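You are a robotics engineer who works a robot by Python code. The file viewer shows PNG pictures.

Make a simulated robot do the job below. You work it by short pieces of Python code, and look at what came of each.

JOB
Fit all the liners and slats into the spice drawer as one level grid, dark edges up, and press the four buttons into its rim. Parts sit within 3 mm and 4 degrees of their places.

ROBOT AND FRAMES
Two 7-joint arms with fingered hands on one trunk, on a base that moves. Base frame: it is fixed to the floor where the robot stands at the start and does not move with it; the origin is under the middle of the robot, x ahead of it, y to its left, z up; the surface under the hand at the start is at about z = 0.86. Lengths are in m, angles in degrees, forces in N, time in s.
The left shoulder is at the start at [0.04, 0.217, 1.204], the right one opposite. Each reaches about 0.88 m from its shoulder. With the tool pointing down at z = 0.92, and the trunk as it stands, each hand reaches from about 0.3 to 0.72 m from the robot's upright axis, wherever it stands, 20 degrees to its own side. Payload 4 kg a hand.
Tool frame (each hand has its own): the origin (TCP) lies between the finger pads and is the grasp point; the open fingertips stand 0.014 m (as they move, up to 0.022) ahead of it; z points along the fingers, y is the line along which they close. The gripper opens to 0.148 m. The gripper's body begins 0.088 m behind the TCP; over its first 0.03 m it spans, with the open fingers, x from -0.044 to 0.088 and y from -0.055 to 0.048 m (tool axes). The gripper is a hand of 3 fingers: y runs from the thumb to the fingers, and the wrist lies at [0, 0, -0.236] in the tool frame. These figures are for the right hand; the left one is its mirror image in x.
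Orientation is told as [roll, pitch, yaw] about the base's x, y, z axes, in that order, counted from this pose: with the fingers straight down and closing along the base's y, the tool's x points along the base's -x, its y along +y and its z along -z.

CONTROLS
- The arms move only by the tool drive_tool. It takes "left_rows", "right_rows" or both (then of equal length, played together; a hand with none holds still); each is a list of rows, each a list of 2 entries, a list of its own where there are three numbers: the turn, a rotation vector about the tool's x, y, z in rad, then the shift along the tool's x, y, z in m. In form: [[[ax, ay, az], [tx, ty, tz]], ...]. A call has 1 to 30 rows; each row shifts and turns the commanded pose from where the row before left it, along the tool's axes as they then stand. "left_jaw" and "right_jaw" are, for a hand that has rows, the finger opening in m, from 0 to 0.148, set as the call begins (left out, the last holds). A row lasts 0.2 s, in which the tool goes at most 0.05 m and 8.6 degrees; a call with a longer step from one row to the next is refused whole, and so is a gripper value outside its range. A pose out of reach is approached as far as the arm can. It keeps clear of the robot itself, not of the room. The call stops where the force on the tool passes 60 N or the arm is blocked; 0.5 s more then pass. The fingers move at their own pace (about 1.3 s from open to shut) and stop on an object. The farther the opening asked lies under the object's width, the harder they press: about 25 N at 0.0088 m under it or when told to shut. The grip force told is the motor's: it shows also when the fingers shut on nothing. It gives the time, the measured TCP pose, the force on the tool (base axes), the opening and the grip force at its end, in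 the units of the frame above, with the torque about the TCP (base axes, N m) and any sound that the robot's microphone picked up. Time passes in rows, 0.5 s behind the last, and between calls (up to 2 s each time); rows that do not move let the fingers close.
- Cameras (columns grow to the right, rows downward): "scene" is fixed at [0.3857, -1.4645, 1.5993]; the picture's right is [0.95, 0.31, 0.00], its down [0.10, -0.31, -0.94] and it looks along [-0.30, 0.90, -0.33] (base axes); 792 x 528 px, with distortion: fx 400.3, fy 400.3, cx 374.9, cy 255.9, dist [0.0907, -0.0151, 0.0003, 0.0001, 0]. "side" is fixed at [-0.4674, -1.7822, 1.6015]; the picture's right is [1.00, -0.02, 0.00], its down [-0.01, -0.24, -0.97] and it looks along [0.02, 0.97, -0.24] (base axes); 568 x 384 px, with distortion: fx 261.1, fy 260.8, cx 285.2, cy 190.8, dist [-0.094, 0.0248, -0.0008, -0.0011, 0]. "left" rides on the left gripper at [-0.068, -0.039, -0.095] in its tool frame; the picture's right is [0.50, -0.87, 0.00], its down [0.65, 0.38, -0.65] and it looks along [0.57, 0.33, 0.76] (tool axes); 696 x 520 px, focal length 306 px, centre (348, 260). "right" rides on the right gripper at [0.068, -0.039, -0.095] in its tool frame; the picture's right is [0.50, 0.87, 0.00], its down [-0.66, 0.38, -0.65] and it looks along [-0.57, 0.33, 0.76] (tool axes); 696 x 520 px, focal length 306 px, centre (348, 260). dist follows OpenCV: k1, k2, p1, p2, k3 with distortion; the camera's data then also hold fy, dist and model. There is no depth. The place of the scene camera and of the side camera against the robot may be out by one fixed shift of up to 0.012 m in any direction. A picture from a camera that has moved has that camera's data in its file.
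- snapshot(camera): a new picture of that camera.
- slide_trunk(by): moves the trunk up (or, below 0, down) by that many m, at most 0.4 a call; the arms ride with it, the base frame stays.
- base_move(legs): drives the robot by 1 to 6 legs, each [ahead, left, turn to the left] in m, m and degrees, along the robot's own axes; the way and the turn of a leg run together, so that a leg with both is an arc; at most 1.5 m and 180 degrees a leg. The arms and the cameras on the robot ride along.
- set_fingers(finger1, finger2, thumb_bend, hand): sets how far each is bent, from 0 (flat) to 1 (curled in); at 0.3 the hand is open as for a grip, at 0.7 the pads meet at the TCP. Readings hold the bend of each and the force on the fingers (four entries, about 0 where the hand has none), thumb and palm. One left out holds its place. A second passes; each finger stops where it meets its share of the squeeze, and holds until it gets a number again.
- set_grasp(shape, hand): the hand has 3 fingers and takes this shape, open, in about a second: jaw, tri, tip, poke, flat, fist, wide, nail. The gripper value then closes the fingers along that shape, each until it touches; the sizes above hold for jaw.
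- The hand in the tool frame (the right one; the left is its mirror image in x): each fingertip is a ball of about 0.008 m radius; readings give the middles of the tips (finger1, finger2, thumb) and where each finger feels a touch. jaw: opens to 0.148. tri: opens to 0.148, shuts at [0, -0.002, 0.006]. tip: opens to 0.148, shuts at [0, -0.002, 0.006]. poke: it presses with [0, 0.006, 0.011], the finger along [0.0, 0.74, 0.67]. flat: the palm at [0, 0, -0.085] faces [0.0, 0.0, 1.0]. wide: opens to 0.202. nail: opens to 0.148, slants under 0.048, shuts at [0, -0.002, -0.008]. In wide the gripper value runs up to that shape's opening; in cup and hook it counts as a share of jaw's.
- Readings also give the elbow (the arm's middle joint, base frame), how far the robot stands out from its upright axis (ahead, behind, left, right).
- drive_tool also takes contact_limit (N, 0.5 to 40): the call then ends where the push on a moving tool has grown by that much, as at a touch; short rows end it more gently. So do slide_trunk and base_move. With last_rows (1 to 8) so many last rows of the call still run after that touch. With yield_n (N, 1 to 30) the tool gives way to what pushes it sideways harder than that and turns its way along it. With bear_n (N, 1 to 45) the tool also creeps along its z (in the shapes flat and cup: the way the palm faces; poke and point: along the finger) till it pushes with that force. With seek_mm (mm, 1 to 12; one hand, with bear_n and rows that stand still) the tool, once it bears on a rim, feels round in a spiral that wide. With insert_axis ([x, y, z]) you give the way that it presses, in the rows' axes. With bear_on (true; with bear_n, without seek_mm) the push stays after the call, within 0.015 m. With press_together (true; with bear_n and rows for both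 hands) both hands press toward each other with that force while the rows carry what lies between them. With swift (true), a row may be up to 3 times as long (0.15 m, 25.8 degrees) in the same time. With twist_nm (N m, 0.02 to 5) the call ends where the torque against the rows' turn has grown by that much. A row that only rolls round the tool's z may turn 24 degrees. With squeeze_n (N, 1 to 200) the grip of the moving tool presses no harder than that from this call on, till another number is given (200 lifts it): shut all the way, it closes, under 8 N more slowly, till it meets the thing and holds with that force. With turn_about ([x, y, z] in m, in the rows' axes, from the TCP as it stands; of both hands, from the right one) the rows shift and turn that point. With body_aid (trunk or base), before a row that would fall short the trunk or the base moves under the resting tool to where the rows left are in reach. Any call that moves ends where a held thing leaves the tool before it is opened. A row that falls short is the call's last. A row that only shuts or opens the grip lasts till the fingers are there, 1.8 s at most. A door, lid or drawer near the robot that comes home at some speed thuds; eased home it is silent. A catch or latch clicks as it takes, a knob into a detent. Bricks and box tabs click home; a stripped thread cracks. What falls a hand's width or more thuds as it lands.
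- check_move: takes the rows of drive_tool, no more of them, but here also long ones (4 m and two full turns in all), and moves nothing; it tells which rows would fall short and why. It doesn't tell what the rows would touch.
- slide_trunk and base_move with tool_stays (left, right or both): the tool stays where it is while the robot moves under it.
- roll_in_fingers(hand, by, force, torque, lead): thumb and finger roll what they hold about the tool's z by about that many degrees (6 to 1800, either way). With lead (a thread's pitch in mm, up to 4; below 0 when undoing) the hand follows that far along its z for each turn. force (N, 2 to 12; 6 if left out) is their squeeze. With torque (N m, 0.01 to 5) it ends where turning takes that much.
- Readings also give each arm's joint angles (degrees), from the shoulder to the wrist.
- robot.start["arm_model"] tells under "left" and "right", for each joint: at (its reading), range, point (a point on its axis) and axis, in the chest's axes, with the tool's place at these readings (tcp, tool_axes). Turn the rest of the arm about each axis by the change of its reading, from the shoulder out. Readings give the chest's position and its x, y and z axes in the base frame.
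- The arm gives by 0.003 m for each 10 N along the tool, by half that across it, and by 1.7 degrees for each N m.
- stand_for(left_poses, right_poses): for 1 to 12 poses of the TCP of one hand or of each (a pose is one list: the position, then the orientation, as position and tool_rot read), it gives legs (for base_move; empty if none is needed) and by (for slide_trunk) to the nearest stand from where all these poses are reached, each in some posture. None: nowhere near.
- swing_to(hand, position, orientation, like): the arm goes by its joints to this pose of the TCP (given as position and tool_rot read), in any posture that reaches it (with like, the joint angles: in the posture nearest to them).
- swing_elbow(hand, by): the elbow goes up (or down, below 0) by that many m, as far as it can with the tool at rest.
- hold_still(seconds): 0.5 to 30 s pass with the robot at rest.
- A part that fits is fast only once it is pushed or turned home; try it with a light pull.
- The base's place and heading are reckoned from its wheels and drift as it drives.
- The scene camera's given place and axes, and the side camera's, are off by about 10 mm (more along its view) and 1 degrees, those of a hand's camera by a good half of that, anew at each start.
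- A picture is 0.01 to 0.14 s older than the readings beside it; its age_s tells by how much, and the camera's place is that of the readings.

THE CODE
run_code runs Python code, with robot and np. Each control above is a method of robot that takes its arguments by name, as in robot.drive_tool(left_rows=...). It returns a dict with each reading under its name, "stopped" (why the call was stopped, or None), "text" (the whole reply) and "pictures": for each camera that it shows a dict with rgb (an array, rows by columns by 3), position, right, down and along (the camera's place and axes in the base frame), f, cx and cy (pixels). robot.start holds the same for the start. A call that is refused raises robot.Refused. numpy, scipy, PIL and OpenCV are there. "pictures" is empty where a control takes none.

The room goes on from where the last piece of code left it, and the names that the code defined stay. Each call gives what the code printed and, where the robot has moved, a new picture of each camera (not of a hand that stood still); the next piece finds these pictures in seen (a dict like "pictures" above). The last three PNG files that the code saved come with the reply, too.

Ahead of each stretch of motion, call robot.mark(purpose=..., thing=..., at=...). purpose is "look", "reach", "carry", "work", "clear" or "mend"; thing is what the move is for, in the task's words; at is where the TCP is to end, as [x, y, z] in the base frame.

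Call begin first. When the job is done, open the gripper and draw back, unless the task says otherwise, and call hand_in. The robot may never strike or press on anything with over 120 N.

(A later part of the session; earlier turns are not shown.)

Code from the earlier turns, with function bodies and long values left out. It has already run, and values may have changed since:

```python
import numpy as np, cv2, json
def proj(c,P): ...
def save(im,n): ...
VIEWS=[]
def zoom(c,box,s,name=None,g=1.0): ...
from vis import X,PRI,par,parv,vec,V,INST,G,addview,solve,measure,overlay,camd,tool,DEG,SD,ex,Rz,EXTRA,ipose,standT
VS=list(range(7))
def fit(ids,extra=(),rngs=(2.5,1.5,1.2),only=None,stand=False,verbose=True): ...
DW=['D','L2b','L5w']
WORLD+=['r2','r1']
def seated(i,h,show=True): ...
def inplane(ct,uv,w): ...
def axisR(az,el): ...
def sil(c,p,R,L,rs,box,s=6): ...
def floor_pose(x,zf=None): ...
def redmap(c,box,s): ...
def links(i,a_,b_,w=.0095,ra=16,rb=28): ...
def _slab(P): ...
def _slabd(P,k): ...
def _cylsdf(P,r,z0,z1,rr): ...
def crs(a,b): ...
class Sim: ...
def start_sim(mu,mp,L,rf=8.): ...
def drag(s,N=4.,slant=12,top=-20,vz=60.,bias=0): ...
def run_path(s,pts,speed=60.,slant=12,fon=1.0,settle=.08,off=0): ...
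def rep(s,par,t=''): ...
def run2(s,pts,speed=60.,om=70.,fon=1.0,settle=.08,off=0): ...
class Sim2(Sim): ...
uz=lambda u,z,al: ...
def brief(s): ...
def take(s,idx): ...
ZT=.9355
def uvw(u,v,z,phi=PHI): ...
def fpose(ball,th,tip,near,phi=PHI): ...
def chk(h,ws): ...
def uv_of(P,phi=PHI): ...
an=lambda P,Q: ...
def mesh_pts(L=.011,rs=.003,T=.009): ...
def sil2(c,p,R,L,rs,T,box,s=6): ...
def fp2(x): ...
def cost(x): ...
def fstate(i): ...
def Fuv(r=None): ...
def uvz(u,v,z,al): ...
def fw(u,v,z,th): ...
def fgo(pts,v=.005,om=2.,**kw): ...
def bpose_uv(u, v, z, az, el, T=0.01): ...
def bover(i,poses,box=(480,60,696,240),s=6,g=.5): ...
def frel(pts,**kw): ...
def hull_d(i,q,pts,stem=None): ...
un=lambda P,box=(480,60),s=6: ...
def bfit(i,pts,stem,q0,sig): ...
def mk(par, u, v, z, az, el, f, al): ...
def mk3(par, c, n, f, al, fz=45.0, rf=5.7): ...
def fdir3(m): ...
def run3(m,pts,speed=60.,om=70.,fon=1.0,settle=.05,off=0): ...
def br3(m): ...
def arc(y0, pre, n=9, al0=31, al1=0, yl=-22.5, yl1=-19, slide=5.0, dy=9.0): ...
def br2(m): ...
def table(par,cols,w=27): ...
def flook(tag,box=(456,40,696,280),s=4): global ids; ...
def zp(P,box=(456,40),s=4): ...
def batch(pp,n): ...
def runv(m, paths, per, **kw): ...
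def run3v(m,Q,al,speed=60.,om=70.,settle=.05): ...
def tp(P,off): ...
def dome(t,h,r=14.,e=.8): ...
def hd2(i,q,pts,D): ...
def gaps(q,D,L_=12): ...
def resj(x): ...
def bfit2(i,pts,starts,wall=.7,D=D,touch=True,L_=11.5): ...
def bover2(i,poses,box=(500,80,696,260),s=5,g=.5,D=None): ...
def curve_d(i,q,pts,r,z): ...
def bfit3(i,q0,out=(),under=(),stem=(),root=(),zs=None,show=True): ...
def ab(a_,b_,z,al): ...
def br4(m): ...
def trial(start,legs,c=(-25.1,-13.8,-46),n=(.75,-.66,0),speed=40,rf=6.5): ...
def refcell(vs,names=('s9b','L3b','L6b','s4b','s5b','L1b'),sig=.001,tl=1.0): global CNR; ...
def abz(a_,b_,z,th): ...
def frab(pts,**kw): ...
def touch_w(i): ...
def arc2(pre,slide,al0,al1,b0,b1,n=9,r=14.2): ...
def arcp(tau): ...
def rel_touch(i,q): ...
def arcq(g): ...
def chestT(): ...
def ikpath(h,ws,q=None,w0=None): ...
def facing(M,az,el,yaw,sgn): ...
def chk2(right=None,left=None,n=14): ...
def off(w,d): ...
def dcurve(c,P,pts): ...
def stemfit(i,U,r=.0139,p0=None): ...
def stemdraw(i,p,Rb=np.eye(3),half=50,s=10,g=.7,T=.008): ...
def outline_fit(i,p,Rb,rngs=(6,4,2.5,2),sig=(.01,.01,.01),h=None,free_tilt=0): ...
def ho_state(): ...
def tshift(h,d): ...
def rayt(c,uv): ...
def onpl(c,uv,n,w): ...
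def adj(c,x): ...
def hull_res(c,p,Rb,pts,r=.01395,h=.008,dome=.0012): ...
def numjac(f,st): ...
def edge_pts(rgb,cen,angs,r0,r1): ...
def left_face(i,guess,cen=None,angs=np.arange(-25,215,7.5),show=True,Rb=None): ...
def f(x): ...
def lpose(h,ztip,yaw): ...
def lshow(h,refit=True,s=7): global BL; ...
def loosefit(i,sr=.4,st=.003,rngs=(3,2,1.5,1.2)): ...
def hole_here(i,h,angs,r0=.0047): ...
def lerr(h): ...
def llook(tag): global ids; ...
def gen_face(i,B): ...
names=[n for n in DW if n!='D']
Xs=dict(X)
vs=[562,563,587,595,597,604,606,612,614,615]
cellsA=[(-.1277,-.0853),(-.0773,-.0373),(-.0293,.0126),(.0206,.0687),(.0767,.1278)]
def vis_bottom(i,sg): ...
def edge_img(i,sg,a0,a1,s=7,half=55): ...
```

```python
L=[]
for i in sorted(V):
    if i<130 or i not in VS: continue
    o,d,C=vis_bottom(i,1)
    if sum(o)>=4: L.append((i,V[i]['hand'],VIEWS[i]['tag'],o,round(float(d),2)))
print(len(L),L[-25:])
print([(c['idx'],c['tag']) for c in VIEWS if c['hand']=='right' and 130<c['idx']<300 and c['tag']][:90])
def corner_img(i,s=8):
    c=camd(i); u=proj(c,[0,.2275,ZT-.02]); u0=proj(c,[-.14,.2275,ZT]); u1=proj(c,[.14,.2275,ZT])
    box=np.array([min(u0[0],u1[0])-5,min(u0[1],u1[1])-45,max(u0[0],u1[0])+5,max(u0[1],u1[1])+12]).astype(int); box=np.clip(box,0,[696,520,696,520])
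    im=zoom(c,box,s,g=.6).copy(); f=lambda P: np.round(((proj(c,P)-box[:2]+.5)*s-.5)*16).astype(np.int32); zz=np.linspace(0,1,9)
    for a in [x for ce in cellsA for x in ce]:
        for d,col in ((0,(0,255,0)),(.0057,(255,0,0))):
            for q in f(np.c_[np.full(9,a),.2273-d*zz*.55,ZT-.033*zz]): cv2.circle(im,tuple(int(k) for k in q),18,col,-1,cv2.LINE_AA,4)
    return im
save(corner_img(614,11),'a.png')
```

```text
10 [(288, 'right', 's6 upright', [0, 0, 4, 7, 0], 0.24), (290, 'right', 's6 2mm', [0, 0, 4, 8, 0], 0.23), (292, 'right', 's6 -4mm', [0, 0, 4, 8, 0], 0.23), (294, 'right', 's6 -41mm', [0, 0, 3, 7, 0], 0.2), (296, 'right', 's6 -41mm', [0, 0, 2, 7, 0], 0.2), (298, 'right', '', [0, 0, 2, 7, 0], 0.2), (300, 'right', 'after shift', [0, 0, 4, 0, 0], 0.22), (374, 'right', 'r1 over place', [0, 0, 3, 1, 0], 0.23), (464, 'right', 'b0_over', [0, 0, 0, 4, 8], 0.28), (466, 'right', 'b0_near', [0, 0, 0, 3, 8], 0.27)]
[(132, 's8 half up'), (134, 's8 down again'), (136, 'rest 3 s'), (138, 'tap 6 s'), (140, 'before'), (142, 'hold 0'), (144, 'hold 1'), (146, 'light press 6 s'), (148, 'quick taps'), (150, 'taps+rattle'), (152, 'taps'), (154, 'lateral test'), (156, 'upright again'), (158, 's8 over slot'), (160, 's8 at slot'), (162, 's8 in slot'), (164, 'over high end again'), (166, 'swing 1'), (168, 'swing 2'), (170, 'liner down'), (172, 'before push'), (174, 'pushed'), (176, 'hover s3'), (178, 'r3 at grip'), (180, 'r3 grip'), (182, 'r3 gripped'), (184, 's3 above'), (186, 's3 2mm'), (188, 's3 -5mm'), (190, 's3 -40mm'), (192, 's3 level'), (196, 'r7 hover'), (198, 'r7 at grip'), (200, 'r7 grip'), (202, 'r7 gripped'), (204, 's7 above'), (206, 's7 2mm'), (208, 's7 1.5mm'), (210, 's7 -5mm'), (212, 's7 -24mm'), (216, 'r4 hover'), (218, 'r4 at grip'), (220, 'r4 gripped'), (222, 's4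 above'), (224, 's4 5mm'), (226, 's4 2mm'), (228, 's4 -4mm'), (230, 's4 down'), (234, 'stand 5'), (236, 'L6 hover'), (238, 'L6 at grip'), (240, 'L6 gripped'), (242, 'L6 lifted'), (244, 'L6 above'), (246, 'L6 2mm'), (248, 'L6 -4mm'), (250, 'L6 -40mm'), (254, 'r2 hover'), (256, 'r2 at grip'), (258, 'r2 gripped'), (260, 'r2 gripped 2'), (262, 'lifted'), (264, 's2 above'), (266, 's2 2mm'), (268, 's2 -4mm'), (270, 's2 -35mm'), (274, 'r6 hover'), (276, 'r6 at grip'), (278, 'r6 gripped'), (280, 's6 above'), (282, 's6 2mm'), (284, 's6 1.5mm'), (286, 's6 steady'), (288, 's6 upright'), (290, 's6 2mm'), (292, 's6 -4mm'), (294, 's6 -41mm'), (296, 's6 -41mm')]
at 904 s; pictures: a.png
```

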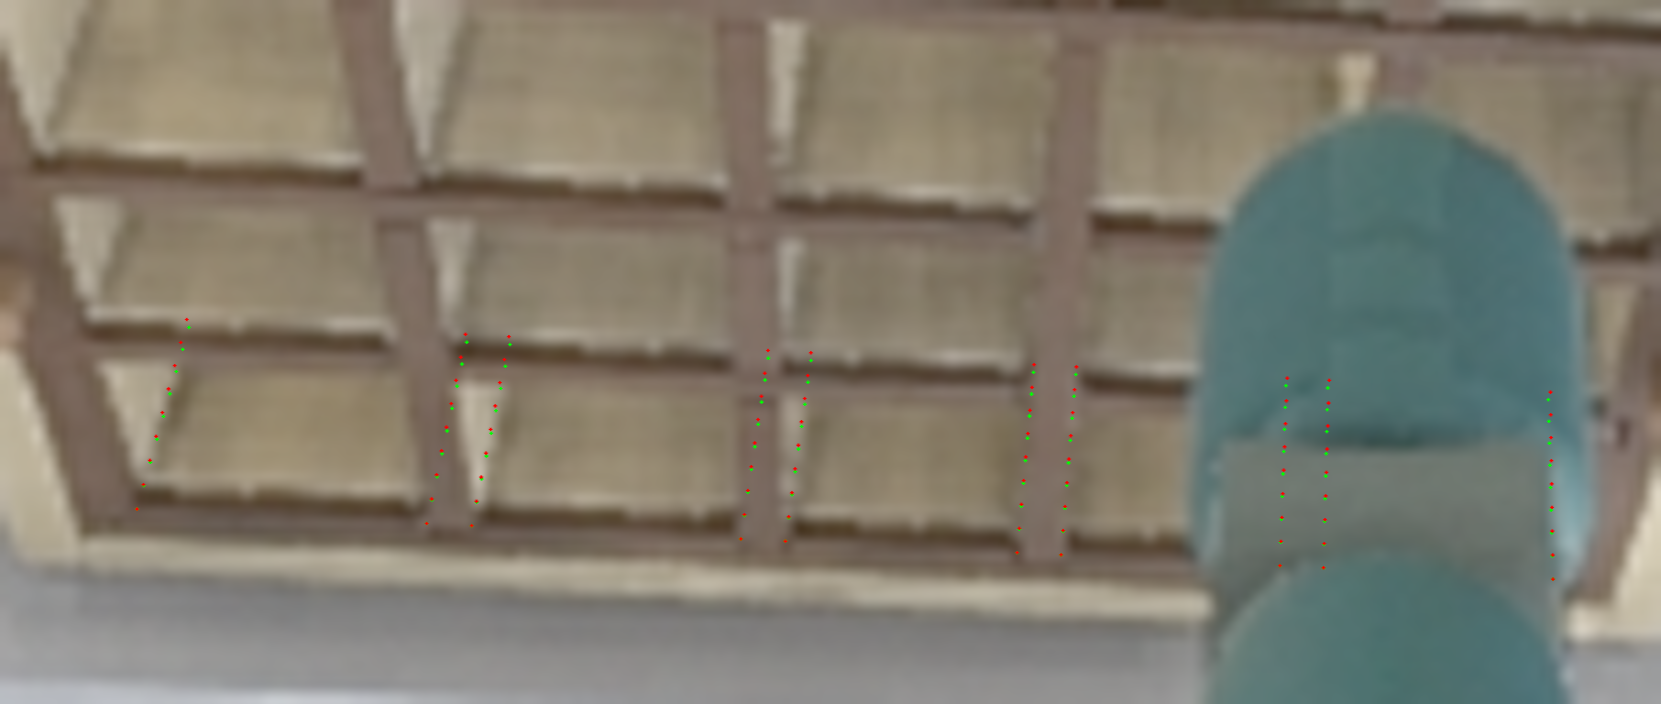

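```python
save(np.hstack([edge_img(i,1,-.03,.07,s=5,half=62) for i in (292,300,374)]),'a.png')
```

```text
at 904 s; pictures: a.png
```

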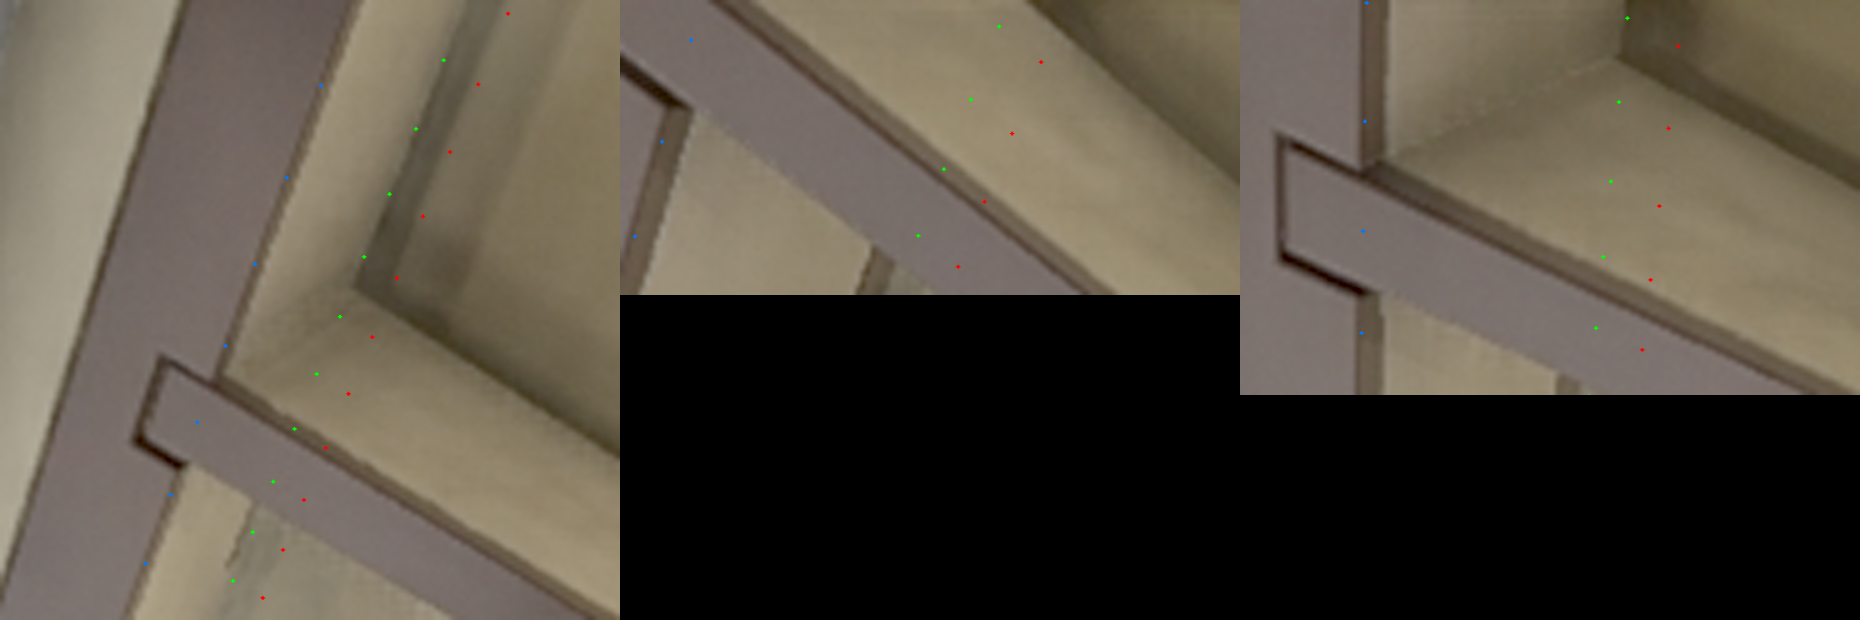

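Request:
hand_in()

```text
Handed in.
```

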